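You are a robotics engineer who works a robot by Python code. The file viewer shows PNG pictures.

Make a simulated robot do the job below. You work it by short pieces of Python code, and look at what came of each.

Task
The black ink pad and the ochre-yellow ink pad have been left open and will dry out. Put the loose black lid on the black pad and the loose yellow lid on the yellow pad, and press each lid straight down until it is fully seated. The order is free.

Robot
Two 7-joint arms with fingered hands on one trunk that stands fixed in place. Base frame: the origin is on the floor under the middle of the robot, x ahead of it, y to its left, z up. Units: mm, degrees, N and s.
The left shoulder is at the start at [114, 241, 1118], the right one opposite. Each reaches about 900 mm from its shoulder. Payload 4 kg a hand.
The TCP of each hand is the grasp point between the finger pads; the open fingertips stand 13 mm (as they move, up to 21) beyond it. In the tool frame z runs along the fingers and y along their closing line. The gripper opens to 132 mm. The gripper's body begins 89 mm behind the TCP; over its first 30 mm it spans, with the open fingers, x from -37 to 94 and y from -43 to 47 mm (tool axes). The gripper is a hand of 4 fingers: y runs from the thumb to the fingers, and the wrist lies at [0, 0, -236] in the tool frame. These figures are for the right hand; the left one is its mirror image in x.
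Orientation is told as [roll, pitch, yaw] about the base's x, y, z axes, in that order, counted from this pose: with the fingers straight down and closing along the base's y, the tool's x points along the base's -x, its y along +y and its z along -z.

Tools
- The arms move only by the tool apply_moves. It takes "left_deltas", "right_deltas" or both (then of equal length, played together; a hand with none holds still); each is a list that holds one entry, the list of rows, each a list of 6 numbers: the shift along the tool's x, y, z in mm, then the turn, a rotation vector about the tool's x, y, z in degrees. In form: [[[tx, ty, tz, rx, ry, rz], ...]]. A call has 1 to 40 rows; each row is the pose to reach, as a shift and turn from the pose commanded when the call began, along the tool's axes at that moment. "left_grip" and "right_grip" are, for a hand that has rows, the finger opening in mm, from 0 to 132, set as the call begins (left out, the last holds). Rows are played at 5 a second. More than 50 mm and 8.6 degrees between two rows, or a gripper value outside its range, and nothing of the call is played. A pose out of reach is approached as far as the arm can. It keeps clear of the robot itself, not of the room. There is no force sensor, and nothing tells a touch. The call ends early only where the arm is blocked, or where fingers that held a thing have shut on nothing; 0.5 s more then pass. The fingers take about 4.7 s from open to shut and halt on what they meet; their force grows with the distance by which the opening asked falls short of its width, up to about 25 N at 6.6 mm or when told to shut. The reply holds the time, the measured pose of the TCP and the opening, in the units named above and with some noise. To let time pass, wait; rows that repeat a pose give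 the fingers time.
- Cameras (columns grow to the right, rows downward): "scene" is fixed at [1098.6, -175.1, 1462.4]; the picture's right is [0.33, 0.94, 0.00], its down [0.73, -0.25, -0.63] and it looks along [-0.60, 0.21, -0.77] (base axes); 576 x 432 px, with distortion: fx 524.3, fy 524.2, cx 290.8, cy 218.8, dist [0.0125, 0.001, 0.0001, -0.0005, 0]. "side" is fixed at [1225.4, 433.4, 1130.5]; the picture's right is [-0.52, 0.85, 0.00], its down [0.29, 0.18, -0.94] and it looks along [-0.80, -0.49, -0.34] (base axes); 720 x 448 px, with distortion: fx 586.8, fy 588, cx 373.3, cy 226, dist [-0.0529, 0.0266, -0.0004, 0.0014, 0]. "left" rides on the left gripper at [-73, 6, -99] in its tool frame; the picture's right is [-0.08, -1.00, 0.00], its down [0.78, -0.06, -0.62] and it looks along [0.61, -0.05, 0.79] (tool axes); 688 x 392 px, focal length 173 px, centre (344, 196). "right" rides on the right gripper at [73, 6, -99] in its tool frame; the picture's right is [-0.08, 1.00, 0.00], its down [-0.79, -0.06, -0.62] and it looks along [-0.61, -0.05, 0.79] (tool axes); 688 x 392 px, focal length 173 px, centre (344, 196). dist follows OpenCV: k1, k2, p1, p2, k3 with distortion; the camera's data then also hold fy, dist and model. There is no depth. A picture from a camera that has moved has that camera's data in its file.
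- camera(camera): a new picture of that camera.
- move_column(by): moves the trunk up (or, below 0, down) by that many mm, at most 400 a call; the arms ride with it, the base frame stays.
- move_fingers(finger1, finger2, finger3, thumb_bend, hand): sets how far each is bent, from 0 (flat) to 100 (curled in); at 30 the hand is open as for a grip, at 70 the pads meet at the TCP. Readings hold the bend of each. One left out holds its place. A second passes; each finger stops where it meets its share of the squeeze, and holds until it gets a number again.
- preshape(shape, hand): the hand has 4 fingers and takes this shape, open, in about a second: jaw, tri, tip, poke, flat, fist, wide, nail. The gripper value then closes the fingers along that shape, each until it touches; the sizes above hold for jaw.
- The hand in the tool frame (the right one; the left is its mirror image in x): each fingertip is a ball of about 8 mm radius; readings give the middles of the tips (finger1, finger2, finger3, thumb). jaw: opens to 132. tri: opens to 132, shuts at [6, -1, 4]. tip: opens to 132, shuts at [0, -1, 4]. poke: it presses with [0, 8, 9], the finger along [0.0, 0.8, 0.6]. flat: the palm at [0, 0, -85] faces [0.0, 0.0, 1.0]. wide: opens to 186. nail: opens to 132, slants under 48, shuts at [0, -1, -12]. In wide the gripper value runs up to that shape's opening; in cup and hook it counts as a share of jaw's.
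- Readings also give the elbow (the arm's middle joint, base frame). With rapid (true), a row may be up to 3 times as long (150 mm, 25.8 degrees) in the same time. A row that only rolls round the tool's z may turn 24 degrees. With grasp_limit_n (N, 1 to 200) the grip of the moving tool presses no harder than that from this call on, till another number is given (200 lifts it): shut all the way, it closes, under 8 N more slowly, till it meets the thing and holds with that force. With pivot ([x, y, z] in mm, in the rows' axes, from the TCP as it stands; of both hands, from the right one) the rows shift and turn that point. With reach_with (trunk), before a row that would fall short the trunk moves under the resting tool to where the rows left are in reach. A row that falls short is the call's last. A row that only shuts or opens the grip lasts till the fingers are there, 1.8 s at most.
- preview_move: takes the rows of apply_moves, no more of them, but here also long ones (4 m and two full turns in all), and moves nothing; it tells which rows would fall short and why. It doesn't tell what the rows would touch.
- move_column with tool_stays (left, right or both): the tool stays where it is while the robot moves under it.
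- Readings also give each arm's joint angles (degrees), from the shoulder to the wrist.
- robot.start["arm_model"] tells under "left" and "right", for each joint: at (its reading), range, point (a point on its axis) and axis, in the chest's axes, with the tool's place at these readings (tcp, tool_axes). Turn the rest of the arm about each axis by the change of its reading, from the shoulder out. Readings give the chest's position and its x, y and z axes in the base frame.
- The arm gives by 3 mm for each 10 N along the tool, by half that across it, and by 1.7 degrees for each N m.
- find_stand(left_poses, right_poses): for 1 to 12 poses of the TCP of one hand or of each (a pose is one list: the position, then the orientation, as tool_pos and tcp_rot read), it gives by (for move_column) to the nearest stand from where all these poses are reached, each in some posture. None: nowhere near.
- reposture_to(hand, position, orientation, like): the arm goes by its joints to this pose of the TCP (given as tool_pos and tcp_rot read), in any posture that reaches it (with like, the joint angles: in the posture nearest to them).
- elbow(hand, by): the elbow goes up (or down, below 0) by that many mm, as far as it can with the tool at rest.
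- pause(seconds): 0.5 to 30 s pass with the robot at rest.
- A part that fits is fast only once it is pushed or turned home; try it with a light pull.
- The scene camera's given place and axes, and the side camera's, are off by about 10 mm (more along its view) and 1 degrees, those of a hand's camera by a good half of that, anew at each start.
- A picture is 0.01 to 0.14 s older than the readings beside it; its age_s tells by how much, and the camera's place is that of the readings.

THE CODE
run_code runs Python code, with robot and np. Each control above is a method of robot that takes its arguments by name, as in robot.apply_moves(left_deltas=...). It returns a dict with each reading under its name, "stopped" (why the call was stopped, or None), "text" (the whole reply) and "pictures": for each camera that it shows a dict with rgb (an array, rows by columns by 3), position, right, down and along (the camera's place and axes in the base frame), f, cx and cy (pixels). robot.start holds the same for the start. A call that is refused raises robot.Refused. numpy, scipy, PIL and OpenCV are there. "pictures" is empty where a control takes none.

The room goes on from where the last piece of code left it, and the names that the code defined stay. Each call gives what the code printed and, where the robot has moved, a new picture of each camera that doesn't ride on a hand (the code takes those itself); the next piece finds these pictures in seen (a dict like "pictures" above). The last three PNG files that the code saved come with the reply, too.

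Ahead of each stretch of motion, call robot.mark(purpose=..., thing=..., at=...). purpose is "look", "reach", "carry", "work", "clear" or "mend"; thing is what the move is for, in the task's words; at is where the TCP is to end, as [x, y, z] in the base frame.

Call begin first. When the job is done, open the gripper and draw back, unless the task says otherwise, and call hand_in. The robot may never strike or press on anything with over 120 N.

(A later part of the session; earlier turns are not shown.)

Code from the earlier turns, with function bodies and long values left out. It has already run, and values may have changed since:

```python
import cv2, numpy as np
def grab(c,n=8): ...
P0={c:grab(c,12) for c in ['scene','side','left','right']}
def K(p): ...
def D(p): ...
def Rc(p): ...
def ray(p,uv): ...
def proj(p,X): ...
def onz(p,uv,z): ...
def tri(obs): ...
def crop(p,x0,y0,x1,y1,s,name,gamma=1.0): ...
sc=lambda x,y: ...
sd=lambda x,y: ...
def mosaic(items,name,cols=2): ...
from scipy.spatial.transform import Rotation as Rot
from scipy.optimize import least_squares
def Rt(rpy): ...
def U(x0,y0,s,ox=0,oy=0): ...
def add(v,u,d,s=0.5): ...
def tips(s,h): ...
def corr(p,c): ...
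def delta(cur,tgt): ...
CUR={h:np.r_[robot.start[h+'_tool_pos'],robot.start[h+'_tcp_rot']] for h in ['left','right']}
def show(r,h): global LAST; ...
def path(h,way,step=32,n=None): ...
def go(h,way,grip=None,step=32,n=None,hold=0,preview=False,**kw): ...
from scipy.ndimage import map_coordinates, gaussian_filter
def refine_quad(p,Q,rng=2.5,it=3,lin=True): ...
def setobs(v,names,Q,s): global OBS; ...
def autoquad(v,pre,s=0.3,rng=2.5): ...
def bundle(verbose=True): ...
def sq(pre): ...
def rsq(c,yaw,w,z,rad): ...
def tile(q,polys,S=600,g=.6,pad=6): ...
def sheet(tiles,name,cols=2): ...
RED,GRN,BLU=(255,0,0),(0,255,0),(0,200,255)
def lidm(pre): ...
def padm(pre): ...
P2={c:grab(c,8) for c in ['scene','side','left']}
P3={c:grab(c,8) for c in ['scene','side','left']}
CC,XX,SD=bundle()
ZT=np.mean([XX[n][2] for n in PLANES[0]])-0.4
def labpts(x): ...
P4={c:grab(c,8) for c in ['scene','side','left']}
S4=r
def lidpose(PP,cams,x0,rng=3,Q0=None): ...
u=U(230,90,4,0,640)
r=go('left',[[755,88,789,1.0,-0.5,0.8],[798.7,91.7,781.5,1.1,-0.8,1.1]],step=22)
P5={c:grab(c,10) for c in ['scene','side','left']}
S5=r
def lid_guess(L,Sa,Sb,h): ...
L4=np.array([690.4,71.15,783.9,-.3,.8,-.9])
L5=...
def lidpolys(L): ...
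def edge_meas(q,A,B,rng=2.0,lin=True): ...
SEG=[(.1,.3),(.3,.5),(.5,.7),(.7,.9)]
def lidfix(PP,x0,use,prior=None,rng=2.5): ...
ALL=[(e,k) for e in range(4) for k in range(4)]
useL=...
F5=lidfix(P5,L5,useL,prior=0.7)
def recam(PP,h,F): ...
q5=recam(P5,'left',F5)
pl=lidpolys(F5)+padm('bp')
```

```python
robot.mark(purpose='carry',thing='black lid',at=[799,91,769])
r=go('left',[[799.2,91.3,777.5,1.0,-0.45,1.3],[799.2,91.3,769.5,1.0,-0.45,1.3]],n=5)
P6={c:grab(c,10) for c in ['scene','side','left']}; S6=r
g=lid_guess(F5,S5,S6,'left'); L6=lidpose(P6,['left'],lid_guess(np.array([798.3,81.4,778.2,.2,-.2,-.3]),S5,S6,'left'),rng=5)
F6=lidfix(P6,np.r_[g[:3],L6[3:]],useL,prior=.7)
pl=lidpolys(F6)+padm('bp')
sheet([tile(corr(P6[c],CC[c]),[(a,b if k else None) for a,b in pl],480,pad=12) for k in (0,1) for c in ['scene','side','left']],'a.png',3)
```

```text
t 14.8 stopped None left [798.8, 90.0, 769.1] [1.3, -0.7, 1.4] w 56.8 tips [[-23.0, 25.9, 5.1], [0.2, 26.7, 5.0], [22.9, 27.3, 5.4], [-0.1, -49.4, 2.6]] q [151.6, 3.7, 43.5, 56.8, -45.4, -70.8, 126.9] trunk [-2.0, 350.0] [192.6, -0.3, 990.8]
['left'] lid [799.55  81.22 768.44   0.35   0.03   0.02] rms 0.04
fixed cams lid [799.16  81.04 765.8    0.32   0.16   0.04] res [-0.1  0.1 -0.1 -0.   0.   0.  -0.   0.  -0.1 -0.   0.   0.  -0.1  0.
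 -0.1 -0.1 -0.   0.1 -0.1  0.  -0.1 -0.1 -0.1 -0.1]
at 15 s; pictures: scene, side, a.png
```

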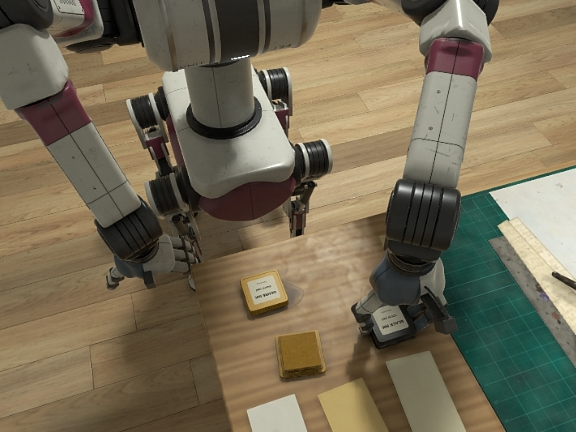

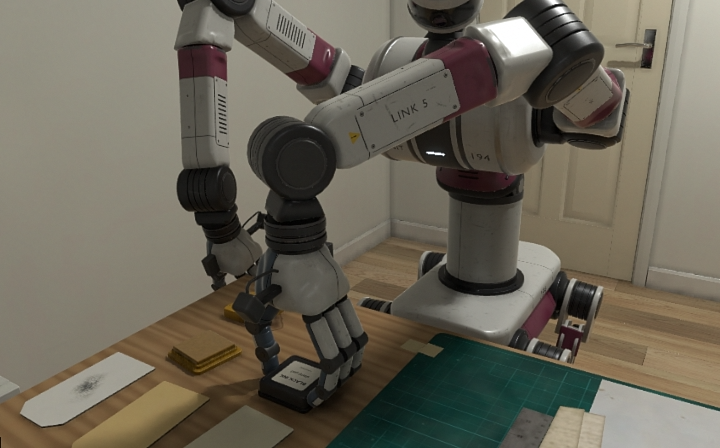

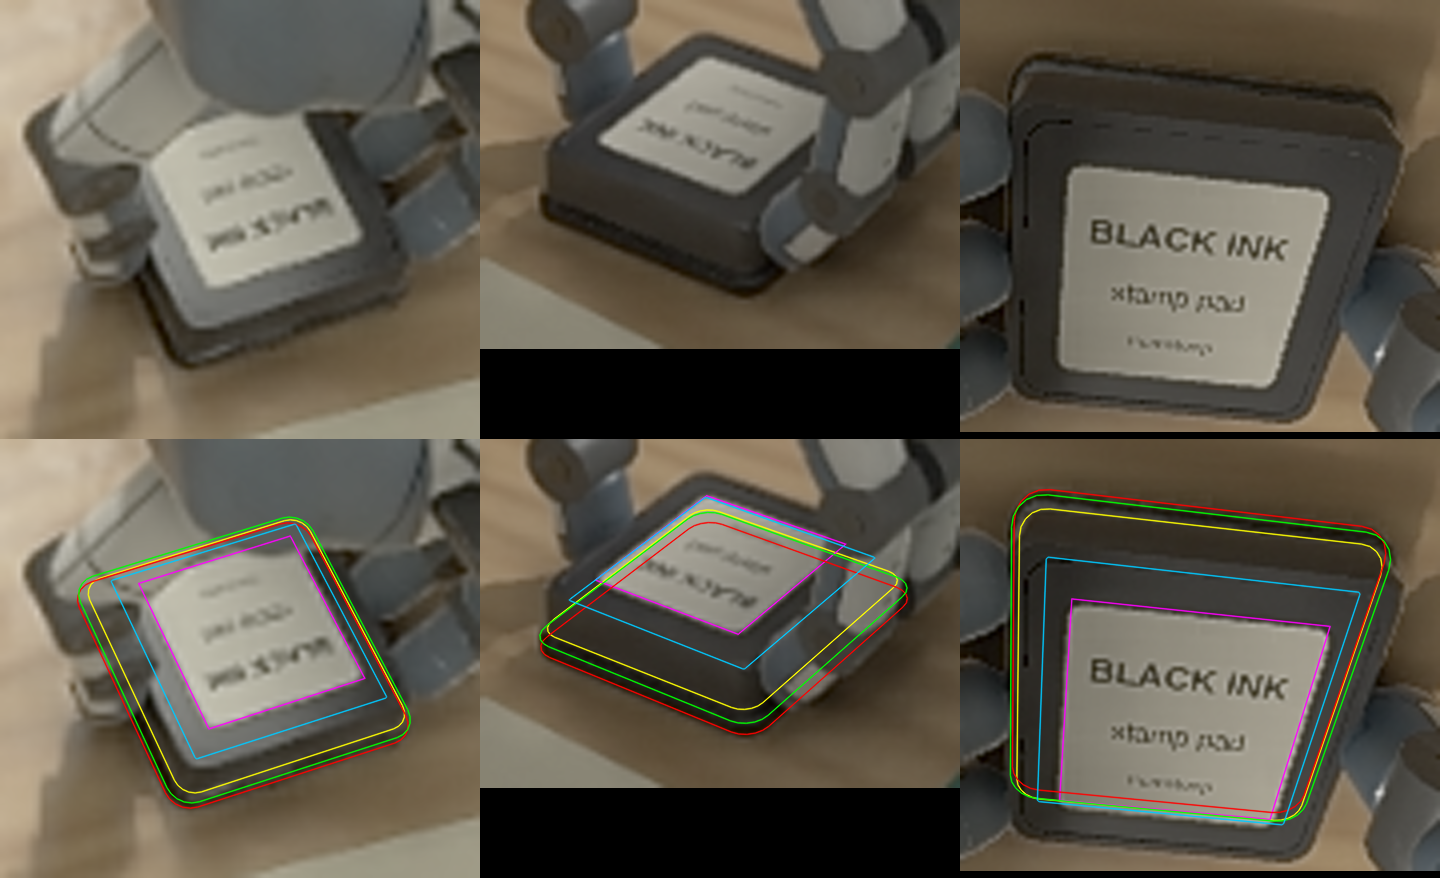

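```python
robot.mark(purpose='work',thing='black lid',at=[799,91,765])
r=go('left',[[799.1,91.3,762.5,1.0,-0.45,1.3]],n=4,hold=1)
P7={c:grab(c,10) for c in ['scene','side','left']}; S7=r
L7=lidpose(P7,['left'],lid_guess(L6,S6,S7,'left'),rng=6)
F7=lidfix(P7,np.r_[F6[:2],764.5,L7[3:]],useL,prior=.7)
pl=lidpolys(F7)+padm('bp')
sheet([tile(corr(P7[c],CC[c]),[(a,b if k else None) for a,b in pl],480,pad=12) for k in (0,1) for c in ['scene','side','left']],'a.png',3)
```

```text
t 15.9 stopped None left [798.6, 89.3, 768.4] [1.2, -0.8, 1.4] w 56.7 tips [[-23.0, 25.9, 5.1], [0.2, 26.3, 4.8], [22.9, 27.3, 5.4], [-0.1, -49.4, 2.6]] q [151.3, 3.7, 43.3, 56.8, -45.4, -70.4, 126.8] trunk [-2.0, 350.0] [191.6, -0.8, 991.0]
['left'] lid [798.74  80.61 766.61   0.21   0.09   0.12] rms 0.05
fixed cams lid [798.99  80.82 764.52   0.12   0.14   0.1 ] res [-0.   0.  -0.  -0.1 -0.   0.1 -0.  -0.  -0.1 -0.1  0.   0.  -0.2 -0.1
 -0.1 -0.1  0.1 -0.  -0.1  0.  -0.1 -0.2 -0.1 -0.2]
at 16 s; pictures: scene, side, a.png
```

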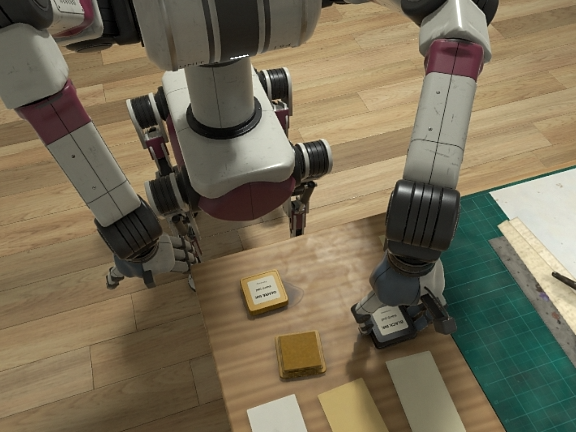

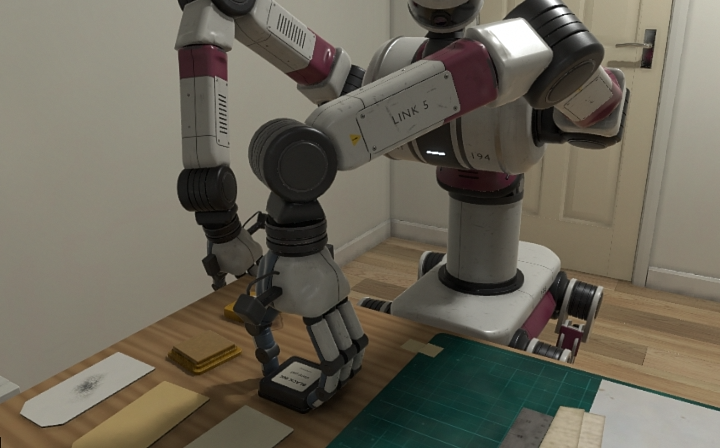

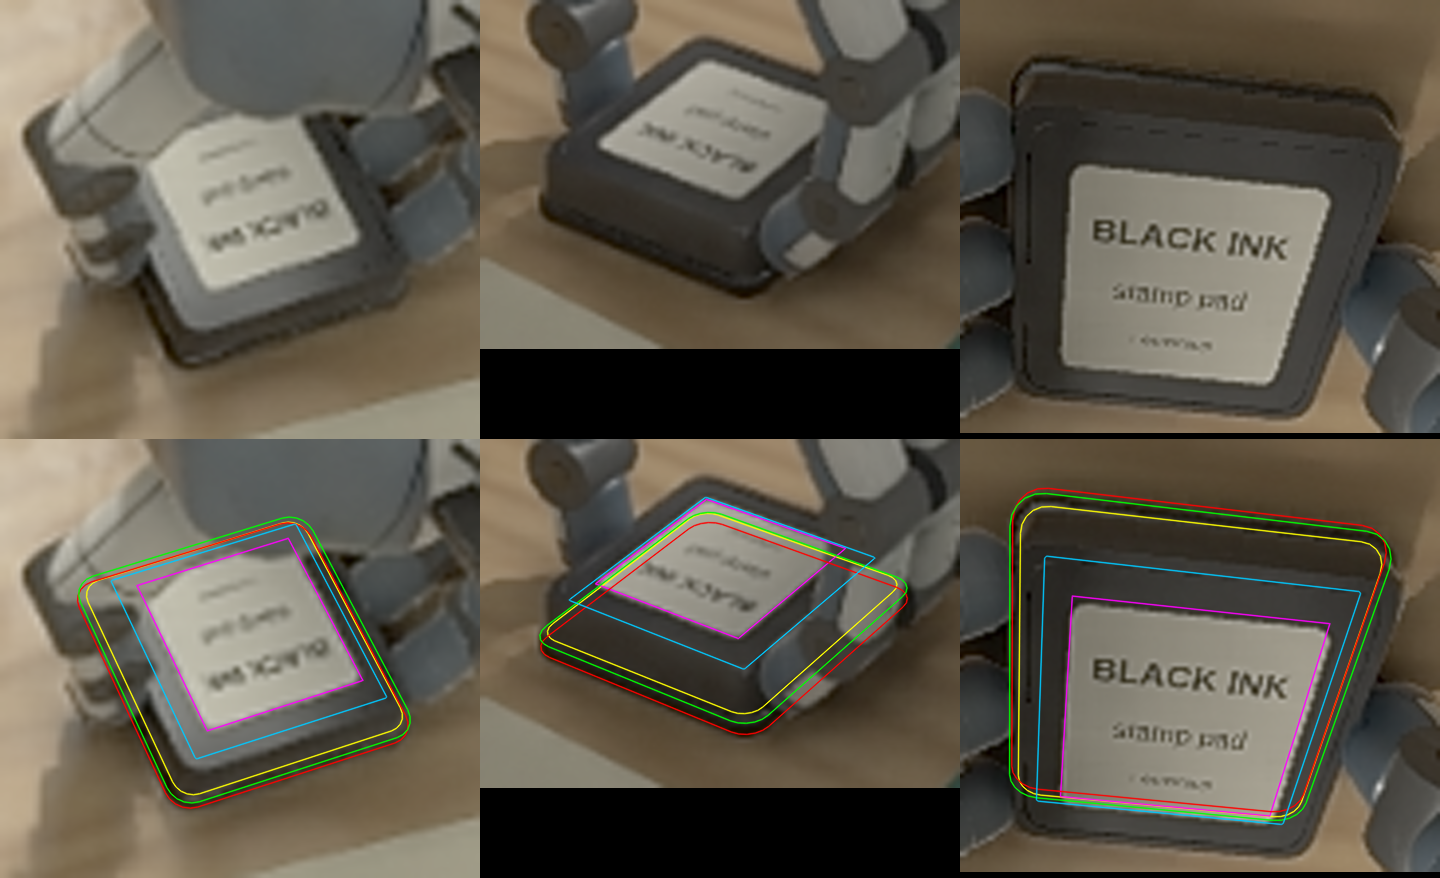

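```python
crop(P5['left'],455,115,610,225,9,'a.png',.7)
mosaic([(P0['side'],252,355,95,62,11,.5),(P7['side'],252,355,95,62,11,.5)],'b.png',1)
mosaic([(P6['left'],305,112,120,50,10,.45),(P7['left'],305,112,120,50,10,.45)],'c.png',1)
```

```text
at 16 s; pictures: a.png, b.png, c.png
```

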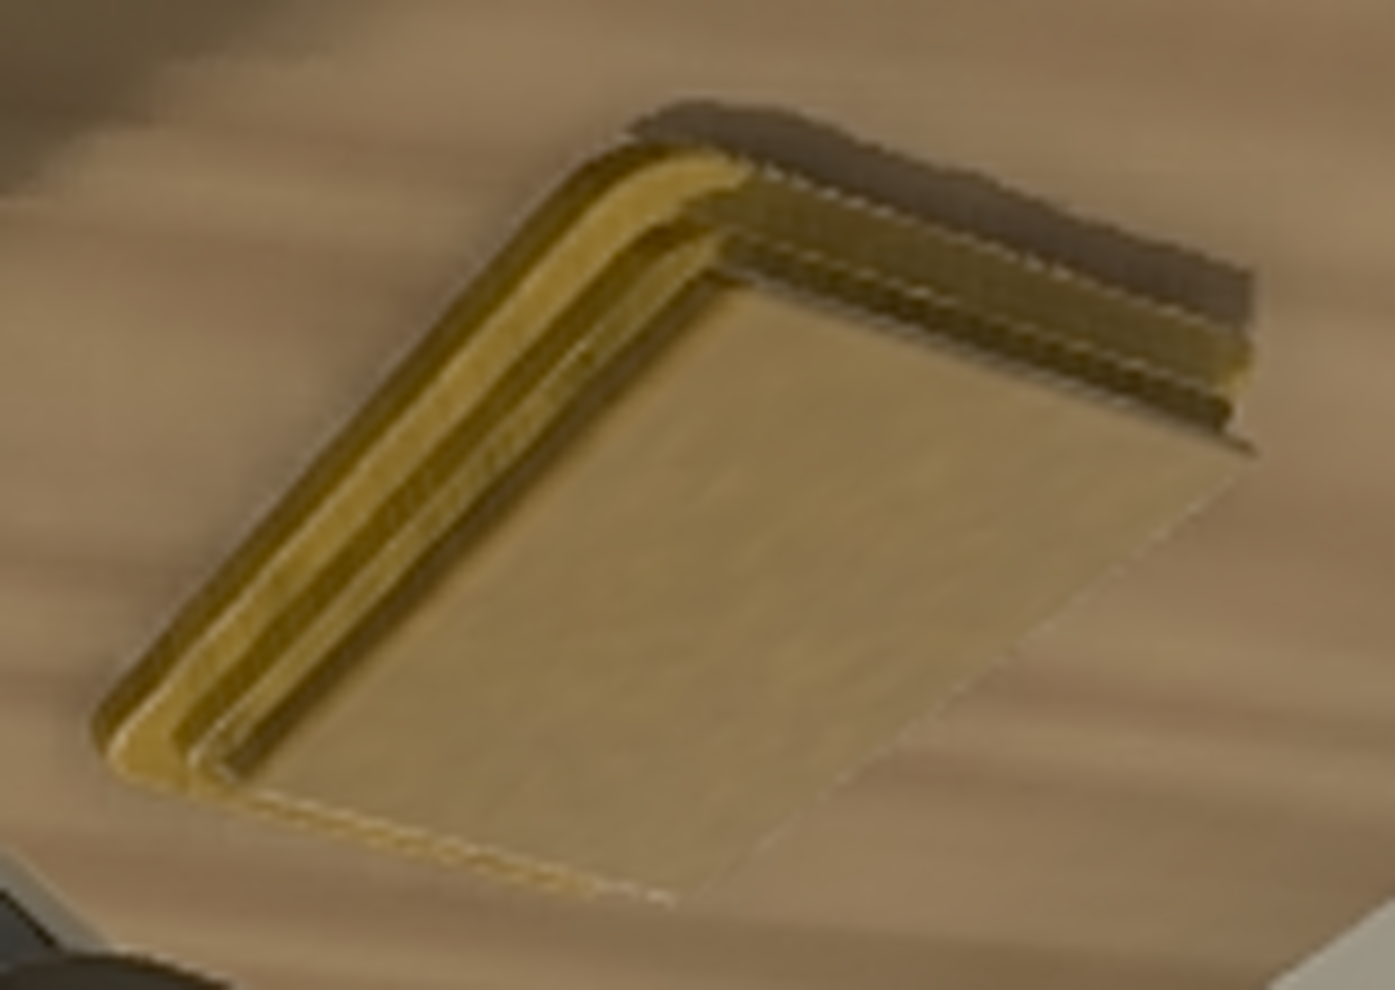

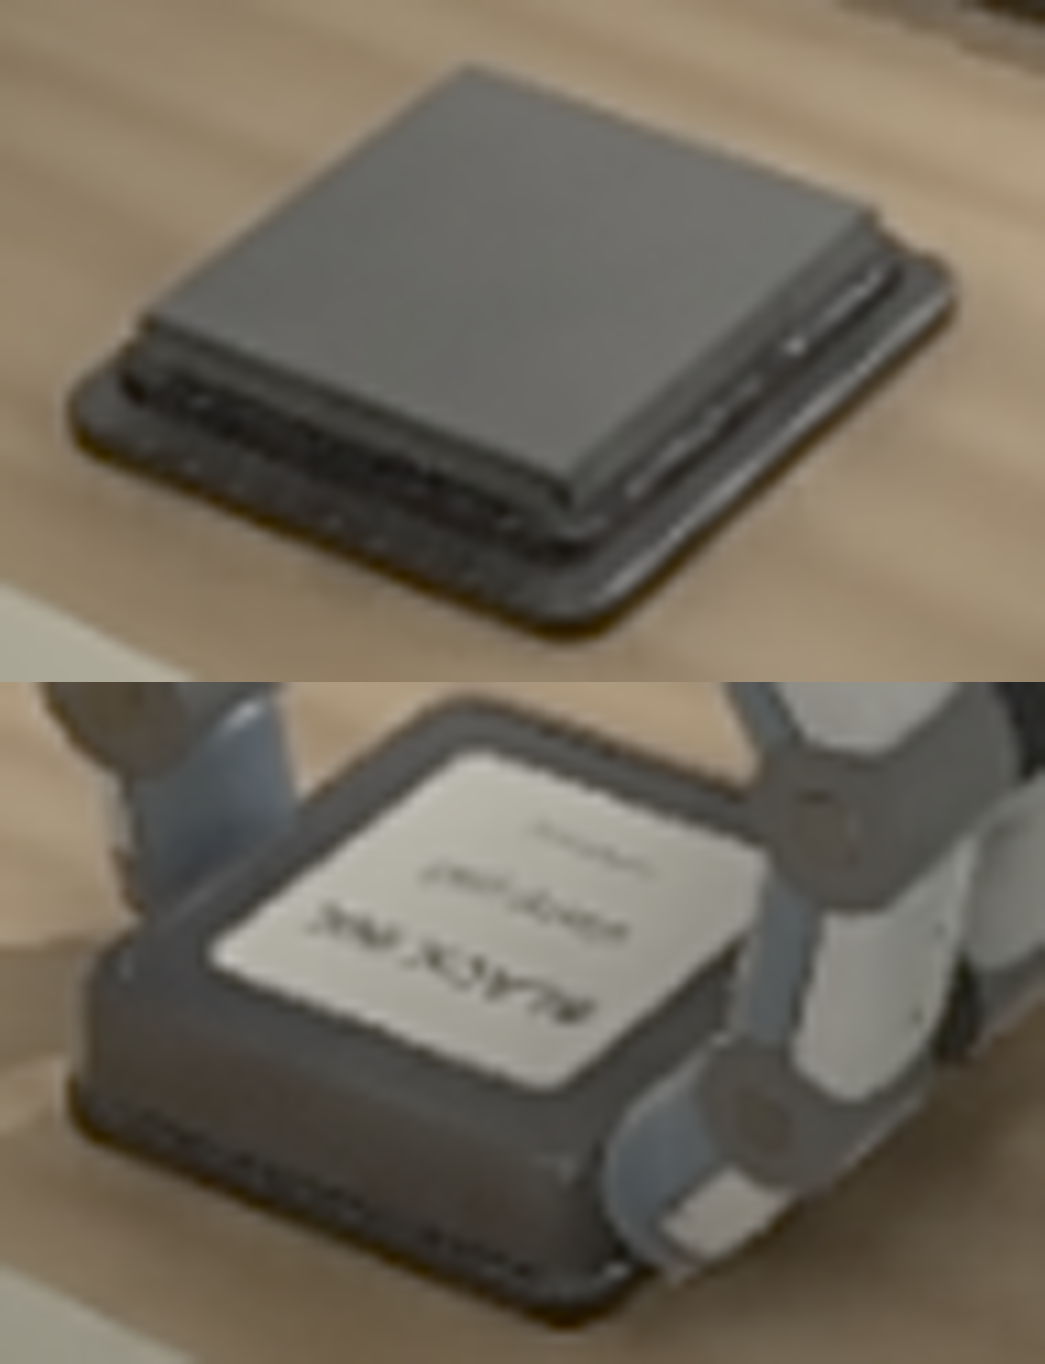

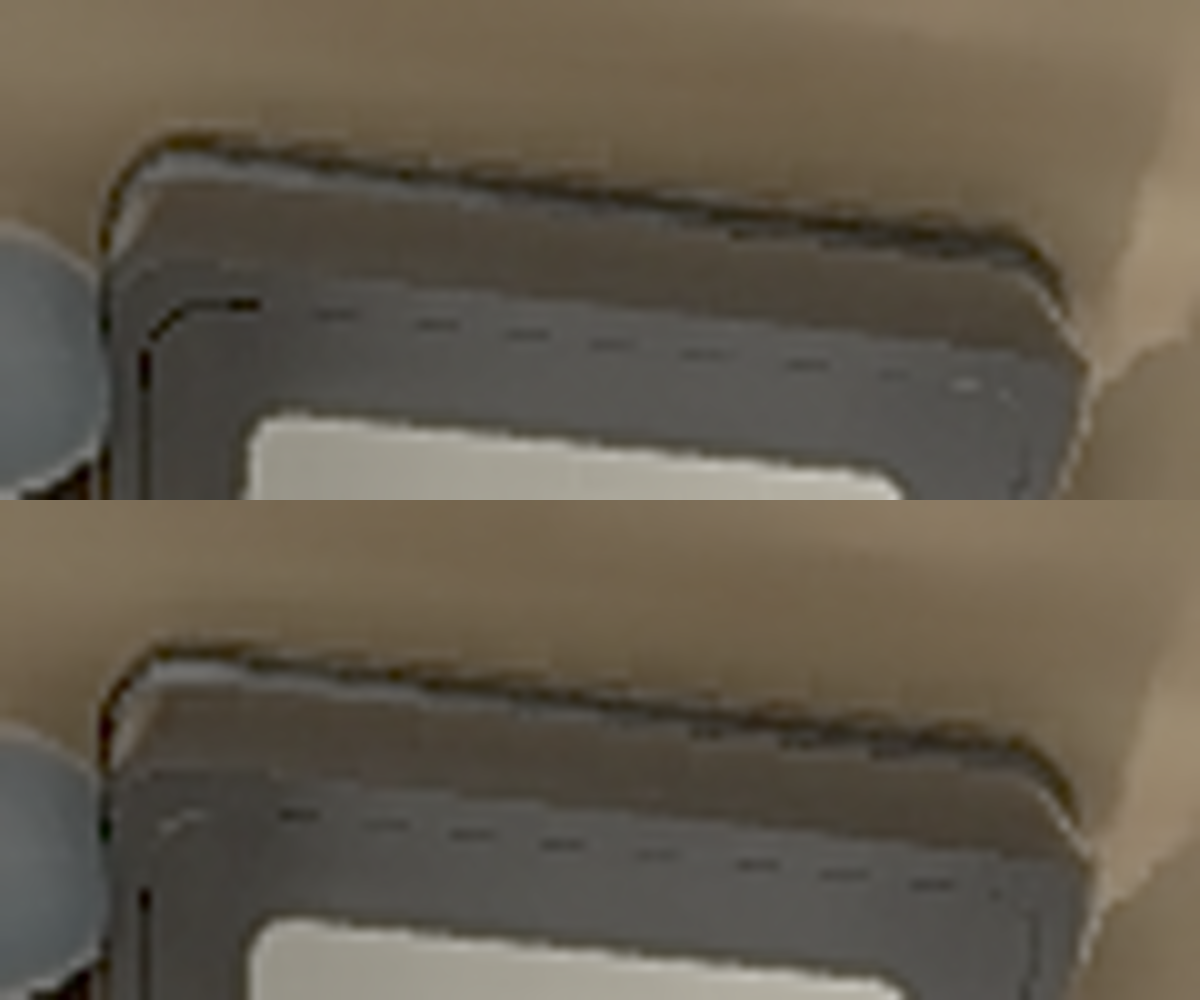

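```python
c,a=sq('yp'); yaw=-9.7
Rz=Rot.from_euler('z',yaw,degrees=True).as_matrix()
def profile(q,c,Rz,axis,offs,z,span=18):
    out=[]
    for o in offs:
        t=np.linspace(-span,span,60); P_=np.zeros((60,3)); P_[:,axis]=o; P_[:,1-axis]=t
        uv=proj(q,P_@Rz.T+[c[0],c[1],z]); out.append([map_coordinates(q['avg'][...,k],[uv[:,1],uv[:,0]],order=1).mean() for k in range(3)])
    return np.array(out)
offs=np.arange(37,8,-.5); pr=profile(q5,c,Rz,1,offs,ZT)
cam=Rz.T@(q5['position']-[c[0],c[1],ZT]); print(cam)
for o,p in zip(offs,pr): print(o,p.round())
```

```text
[ 35.47 163.55 129.84]
37.0 [93. 70. 44.]
36.5 [91. 69. 43.]
36.0 [89. 68. 42.]
35.5 [88. 67. 41.]
35.0 [87. 66. 41.]
34.5 [87. 67. 41.]
34.0 [87. 67. 41.]
33.5 [82. 61. 35.]
33.0 [70. 50. 22.]
32.5 [61. 41. 12.]
32.0 [59. 39.  8.]
31.5 [60. 40.  7.]
31.0 [61. 41.  5.]
30.5 [61. 40.  3.]
30.0 [63. 41.  2.]
29.5 [73. 49.  8.]
29.0 [90. 65. 20.]
28.5 [106.  80.  32.]
28.0 [111.  84.  33.]
27.5 [107.  79.  26.]
27.0 [103.  75.  21.]
26.5 [102.  74.  19.]
26.0 [102.  74.  19.]
25.5 [103.  75.  21.]
25.0 [102.  75.  23.]
24.5 [99. 72. 22.]
24.0 [88. 63. 16.]
23.5 [74. 50.  7.]
23.0 [66. 43.  2.]
22.5 [64. 42.  2.]
22.0 [64. 42.  3.]
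21.5 [64. 42.  3.]
21.0 [65. 42.  2.]
20.5 [70. 47.  6.]
20.0 [80. 57. 14.]
19.5 [89. 66. 21.]
19.0 [90. 67. 21.]
18.5 [88. 64. 18.]
18.0 [86. 63. 17.]
17.5 [86. 63. 18.]
17.0 [84. 62. 20.]
16.5 [77. 57. 17.]
16.0 [65. 45. 10.]
15.5 [54. 36.  4.]
15.0 [50. 32.  4.]
14.5 [51. 33.  6.]
14.0 [52. 34.  7.]
13.5 [52. 34.  7.]
13.0 [55. 36.  6.]
12.5 [60. 40.  8.]
12.0 [69. 47. 13.]
11.5 [80. 56. 19.]
11.0 [90. 65. 25.]
10.5 [97. 71. 30.]
10.0 [103.  76.  34.]
9.5 [107.  80.  38.]
9.0 [109.  82.  41.]
8.5 [109.  82.  41.]
at 16 s; pictures: none, as the robot has not moved
```

```python
r=go('left',[[799.1,91.3,758,1.0,-0.45,1.3]],n=2,hold=1)
P8={c:grab(c,10) for c in ['scene','side','left']}; S8=r
L8=lidpose(P8,['left'],lid_guess(L7,S7,S8,'left'),rng=6)
F8=lidfix(P8,np.r_[F7[:3],L8[3:]],useL,prior=.7)
mosaic([(P7['side'],252,355,95,62,11,.5),(P8['side'],252,355,95,62,11,.5)],'b.png',1)
```

```text
t 16.8 stopped None left [798.8, 90.9, 767.5] [1.2, -0.8, 1.5] w 56.8 tips [[-23.0, 25.9, 5.1], [0.2, 26.3, 4.8], [22.9, 27.3, 5.4], [-0.1, -49.4, 2.6]] q [151.2, 3.7, 43.2, 56.9, -45.4, -70.1, 126.8] trunk [-2.0, 350.0] [191.1, -0.0, 991.0]
['left'] lid [799.69  80.94 766.37   0.12   0.08   0.21] rms 0.03
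fixed cams lid [799.08  80.69 764.61   0.15   0.19   0.1 ] res [ 0.  -0.  -0.1 -0.  -0.   0.1 -0.  -0.  -0.1 -0.1  0.   0.  -0.2 -0.1
 -0.1 -0.   0.1  0.  -0.1  0.  -0.  -0.1 -0.1 -0.2]
at 17 s; pictures: scene, side, b.png
```

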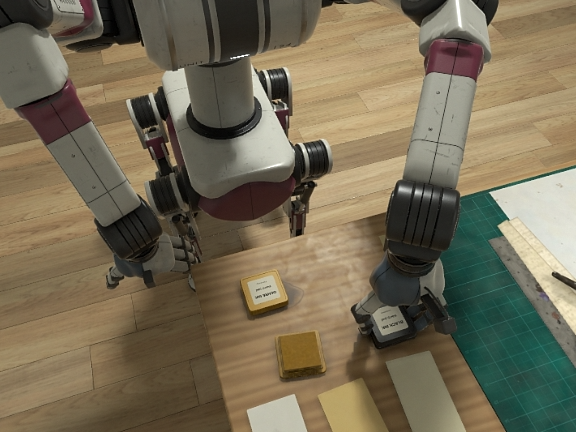

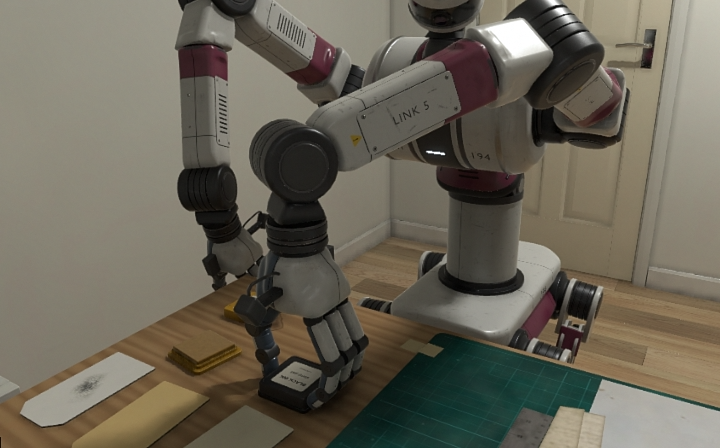

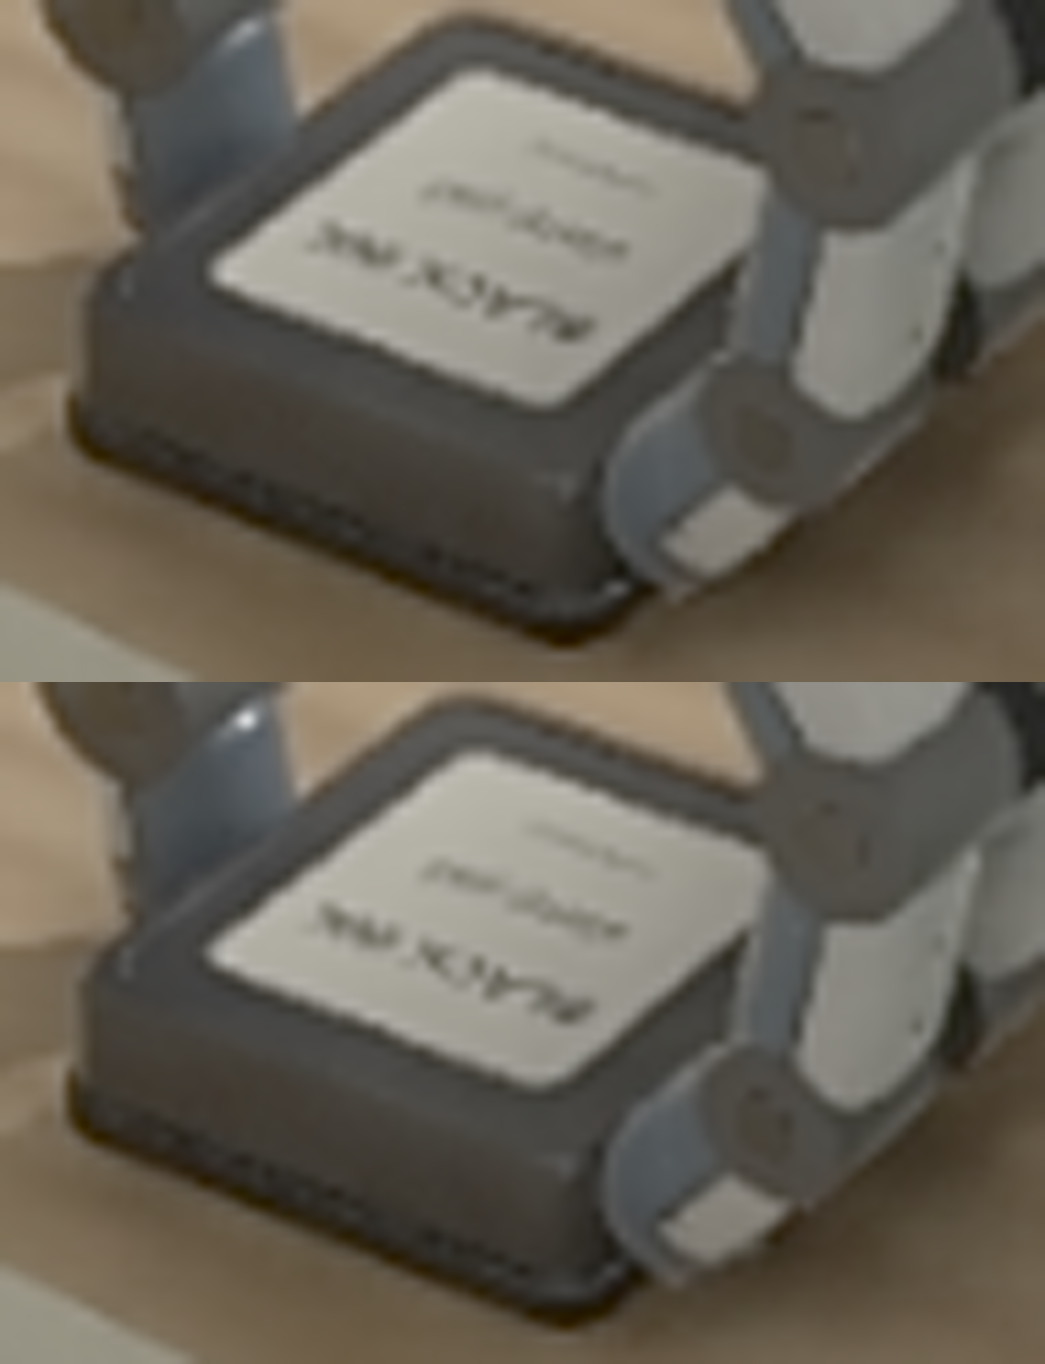

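```python
robot.mark(purpose='work',thing='black lid',at=[799,91,772])
r=go('left',[[799.1,91.3,773,1.0,-0.45,1.3]],n=4)
P9={c:grab(c,10) for c in ['scene','side','left']}; S9=r
L9=lidpose(P9,['left'],lid_guess(L8,S8,S9,'left'),rng=6)
F9=lidfix(P9,np.r_[F8[:2],L9[2]-2,L9[3:]],useL,prior=.7)
mosaic([(P8['side'],252,352,95,65,10,.5),(P9['side'],252,352,95,65,10,.5)],'b.png',1)
mosaic([(P8['left'],305,112,120,50,10,.45),(P9['left'],305,112,120,50,10,.45)],'c.png',1)
```

```text
t 17.9 stopped None left [799.8, 89.4, 772.7] [1.4, -0.6, 1.4] w 56.8 tips [[-23.0, 25.9, 5.1], [0.2, 26.3, 4.8], [22.9, 27.3, 5.4], [-0.1, -49.4, 2.6]] q [151.3, 4.2, 44.9, 56.8, -46.9, -71.6, 127.4] trunk [-2.0, 350.0] [193.0, 0.3, 990.2]
['left'] lid [799.32  79.7  770.72   0.04   0.26   0.32] rms 0.02
fixed cams lid [799.13  80.76 768.5    0.1    0.03   0.08] res [ 0.  -0.1 -0.1 -0.1  0.  -0.   0.1 -0.  -0.1 -0.   0.   0.  -0.1 -0.
 -0.2 -0.1 -0.1  0.1 -0.1 -0.1 -0.1 -0.1 -0.1 -0.1]
at 18 s; pictures: scene, side, b.png, c.png
```

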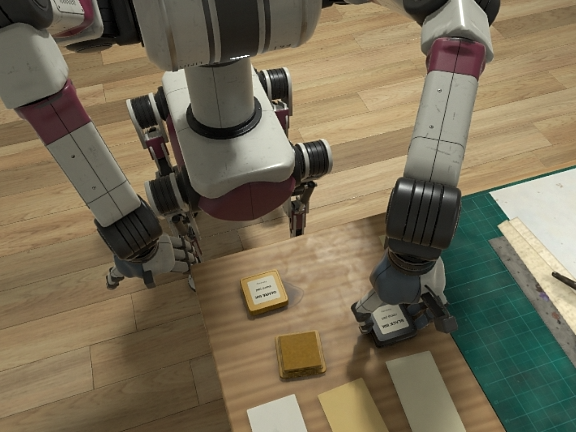

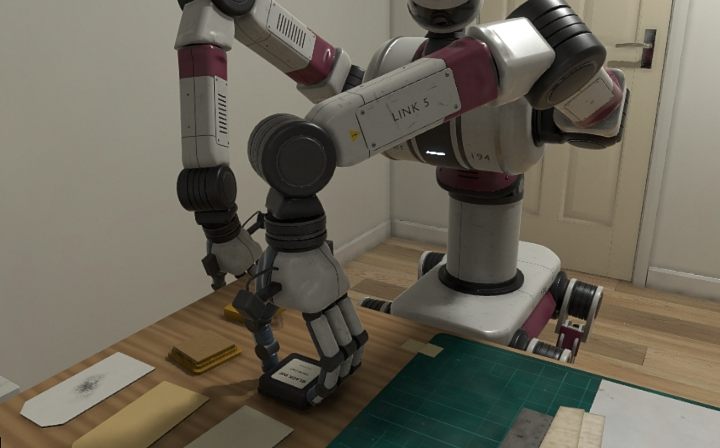

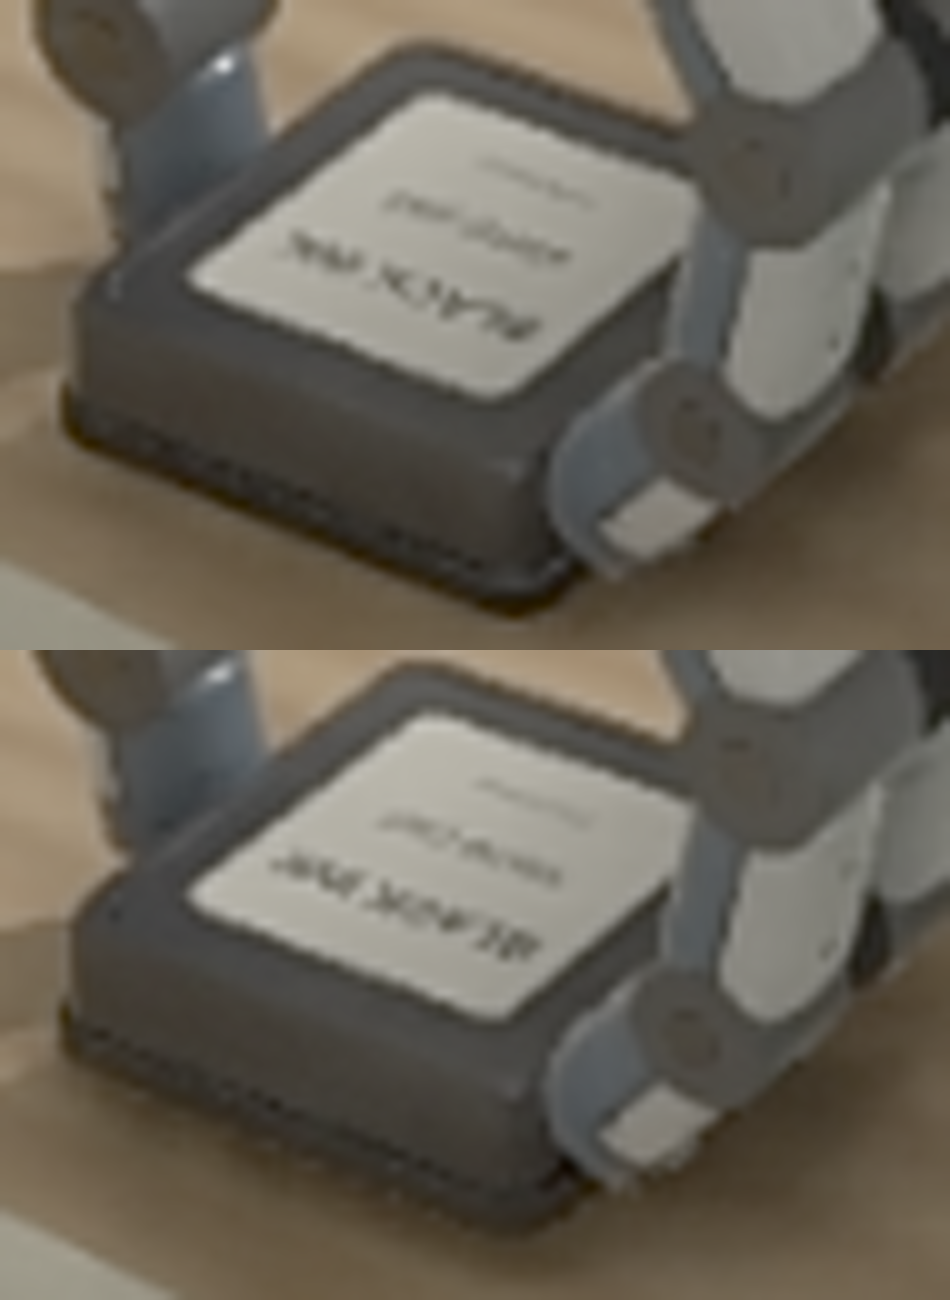

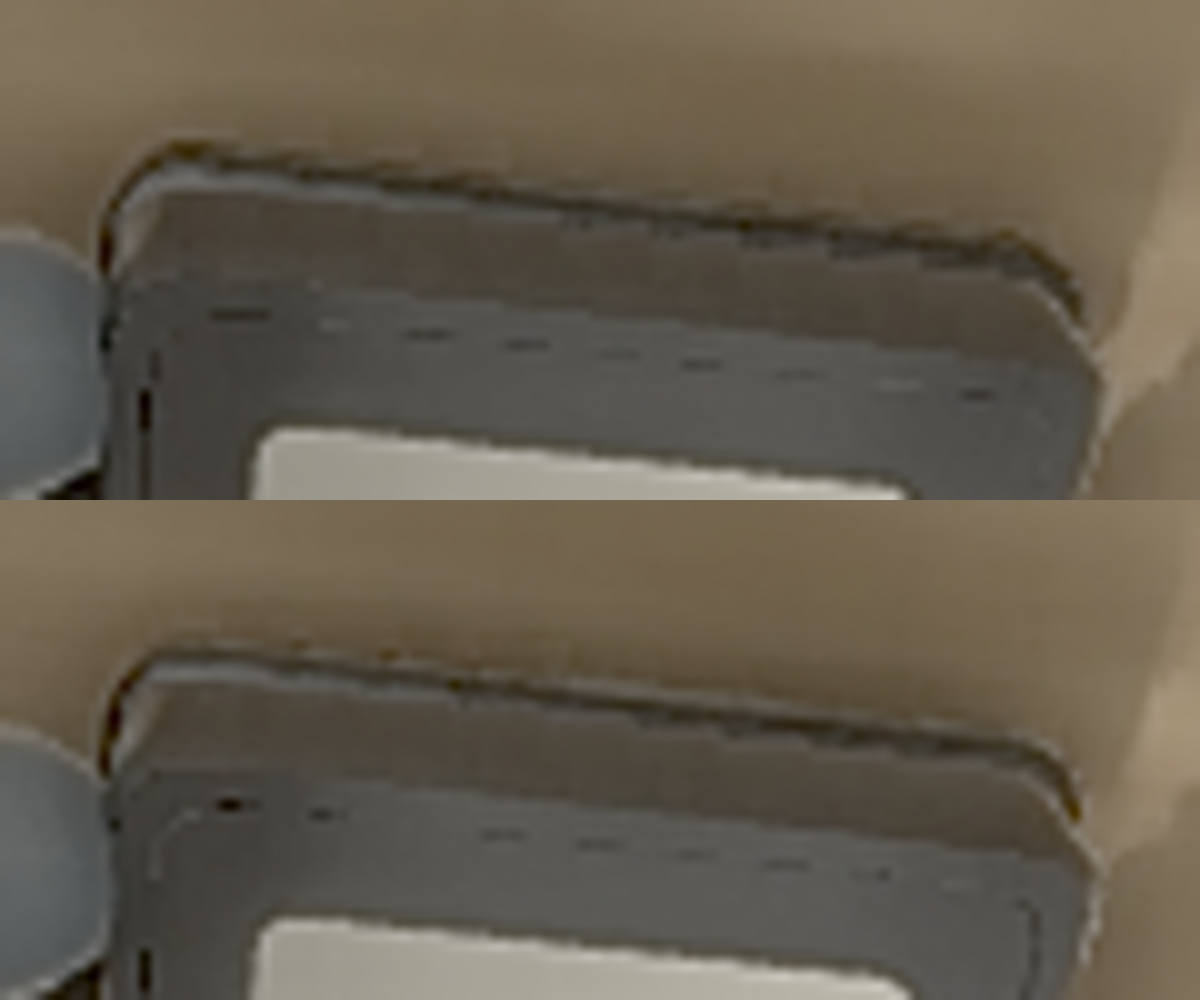

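```python
robot.mark(purpose='work',thing='black lid',at=[799,91,768])
r=go('left',[[799.1,91.3,767,1.0,-0.45,1.3]],n=3)
robot.mark(purpose='clear',thing='black lid',at=[799,91,768])
r=robot.move_fingers(hand='left',finger1=45,finger2=45,finger3=45,thumb_bend=39); show(r,'left')
print(r['right_tool_pos'],r['right_tcp_rot'],CUR['right'])
wayR=[[535,-245,785,0,17,0],[590,-195,822,0,10,0],[689.3,-79.2,800,0.8,-1,0.2]]
wayL=[[798,92,805,1,-.4,1.2],[770,150,850,0,0,0],[720,240,875,0,0,0]]
go('right',wayR,n=16,preview=True)
go('left',wayL,n=16,preview=True)
for pitch in [0,-1,-2]:
    go('right',wayR+[[689,-79,764,.8,pitch,0],[700,-79,790,.8,pitch,0],[805,-48,790,.8,pitch,-9],[805,-48,755,.8,pitch,-9]],n=40,preview=True)
print(np.array(path('right',wayR,n=16)))
```

```text
t 18.7 stopped None left [800.3, 91.1, 767.3] [1.4, -0.7, 1.4] w 56.8 tips [[-23.0, 25.9, 5.1], [0.2, 26.3, 4.8], [22.9, 27.3, 5.4], [-0.1, -49.4, 2.6]] q [150.9, 4.1, 44.6, 56.8, -46.9, -71.1, 127.4] trunk [-2.0, 350.0] [192.6, 0.4, 990.5]
t 20.0 stopped None left [799.2, 90.9, 767.3] [1.4, -0.6, 1.4] w 98.5 tips [[-23.9, 48.0, 4.9], [0.1, 48.9, 4.6], [23.4, 49.0, 4.6], [-0.2, -63.0, 3.4]] q [150.8, 4.1, 44.6, 56.8, -46.9, -71.0, 127.4] trunk [-2.0, 350.0] [192.9, 0.4, 990.4]
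[529.9, -246.0, 655.6] [-0.1, 17.9, -0.1] [ 529.4 -245.5  656.6   -0.1   17.9   -0.1]
every row is in reach
right fingertips at the last pose, as now bent (base frame): [[666.0, -4.0, 795.0], [689.0, -4.0, 795.0], [712.0, -4.0, 795.0], [689.0, -153.0, 794.0]]
every row is in reach
left fingertips at the last pose, as now bent (base frame): [[742.0, 287.0, 870.0], [719.0, 287.0, 870.0], [696.0, 287.0, 870.0], [719.0, 175.0, 871.0]]
every row is in reach
right fingertips at the last pose, as now bent (base frame): [[793.0, 30.0, 750.0], [816.0, 26.0, 750.0], [839.0, 23.0, 750.0], [793.0, -121.0, 749.0]]
every row is in reach
right fingertips at the last pose, as now bent (base frame): [[793.0, 30.0, 750.0], [816.0, 26.0, 750.0], [839.0, 23.0, 750.0], [793.0, -121.0, 749.0]]
every row is in reach
right fingertips at the last pose, as now bent (base frame): [[793.0, 30.0, 749.0], [816.0, 26.0, 750.0], [839.0, 23.0, 751.0], [793.0, -121.0, 749.0]]
[[ 529.41 -245.5   662.05   -0.09   17.9    -0.09]
 [ 529.48 -245.49  677.04   -0.08   17.89   -0.08]
 [ 529.79 -245.47  699.09   -0.06   17.84   -0.06]
 [ 530.51 -245.41  725.24   -0.04   17.72   -0.04]
 [ 531.84 -245.29  752.23   -0.01   17.5    -0.01]
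 [ 533.94 -245.1   776.73   -0.     17.17   -0.  ]
 [ 541.77 -239.92  797.45    0.     16.09    0.  ]
 [ 567.34 -216.88  815.68    0.     12.8     0.  ]
 [ 593.52 -191.42  822.      0.      9.58    0.  ]
 [ 615.05 -168.78  821.66    0.06    7.05    0.02]
 [ 635.06 -146.48  820.      0.19    4.77    0.05]
 [ 652.89 -125.52  816.52    0.36    2.8     0.09]
 [ 667.86 -107.07  811.52    0.53    1.2     0.13]
 [ 679.34  -92.36  806.07    0.67    0.01    0.17]
 [ 686.7   -82.67  801.71    0.77   -0.74    0.19]
 [ 689.3   -79.2   800.      0.8    -1.      0.2 ]]
at 20 s; pictures: scene, side
```

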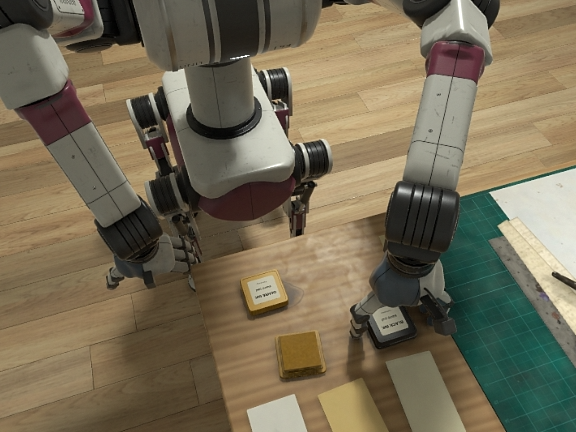

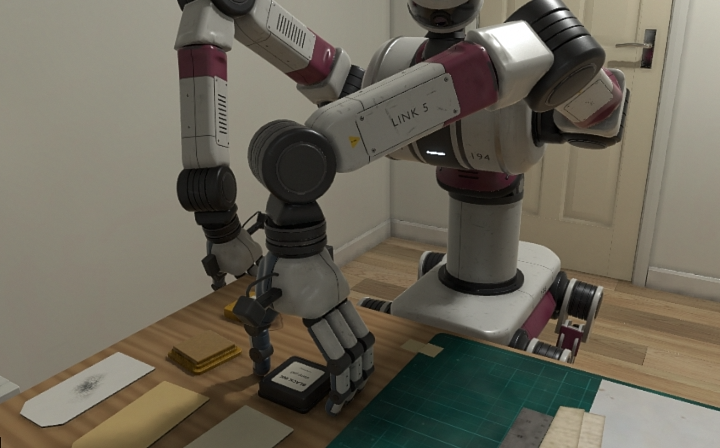

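```python
robot.mark(purpose='clear',thing='black lid',at=[720,240,875])
r=go('left',wayL,step=38)
if not r['stopped']:
    robot.mark(purpose='reach',thing='yellow lid',at=[689,-79,790])
    wayR[-1]=[689.3,-79.2,790,0.3,-0.5,0.2]
    r=go('right',wayR,n=15,grip=84)
P10={c:grab(c,10) for c in ['scene','side','right']}; S10=r
FB=lidfix(P10,F8,{'side':ALL,'scene':ALL},prior=.7)
crop(P10['right'],0,0,688,392,2,'a.png',.8)
crop(P10['side'],150,250,370,420,6,'b.png',.6)
```

```text
t 22.7 stopped None left [720.1, 238.6, 875.3] [0.3, -0.2, 0.0] w 98.5 tips [[-23.9, 48.0, 4.9], [0.1, 48.9, 4.6], [23.4, 49.0, 4.6], [0.2, -62.3, 3.4]] q [164.4, 35.0, 56.5, 84.8, -60.7, -82.8, 129.3] trunk [-2.0, 350.0] [193.0, 0.4, 990.1]
t 26.2 stopped None right [689.8, -78.4, 789.4] [0.6, -0.5, 0.2] w 82.1 tips [[22.9, 49.4, 4.1], [-0.4, 49.0, 4.7], [-22.7, 50.0, 5.1], [-0.2, -51.0, 3.7]] q [150.4, 21.7, 67.5, 90.5, -69.6, -75.8, -27.8] trunk [-2.0, 350.0] [193.2, 0.5, 989.7]
fixed cams lid [799.34  80.95 764.72   0.31   0.13   0.16] res [ 0.1 -0.  -0.1  0.  -0.  -0.  -0.   0.  -0.   0.1 -0.  -0.  -0.  -0.1
  0.   0.  -0.  -0.  -0.  -0.  -0.   0.  -0.1 -0.1 -0.  -0.  -0.   0.
 -0.  -0.1 -0.  -0.1]
at 26 s; pictures: scene, side, a.png, b.png
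```

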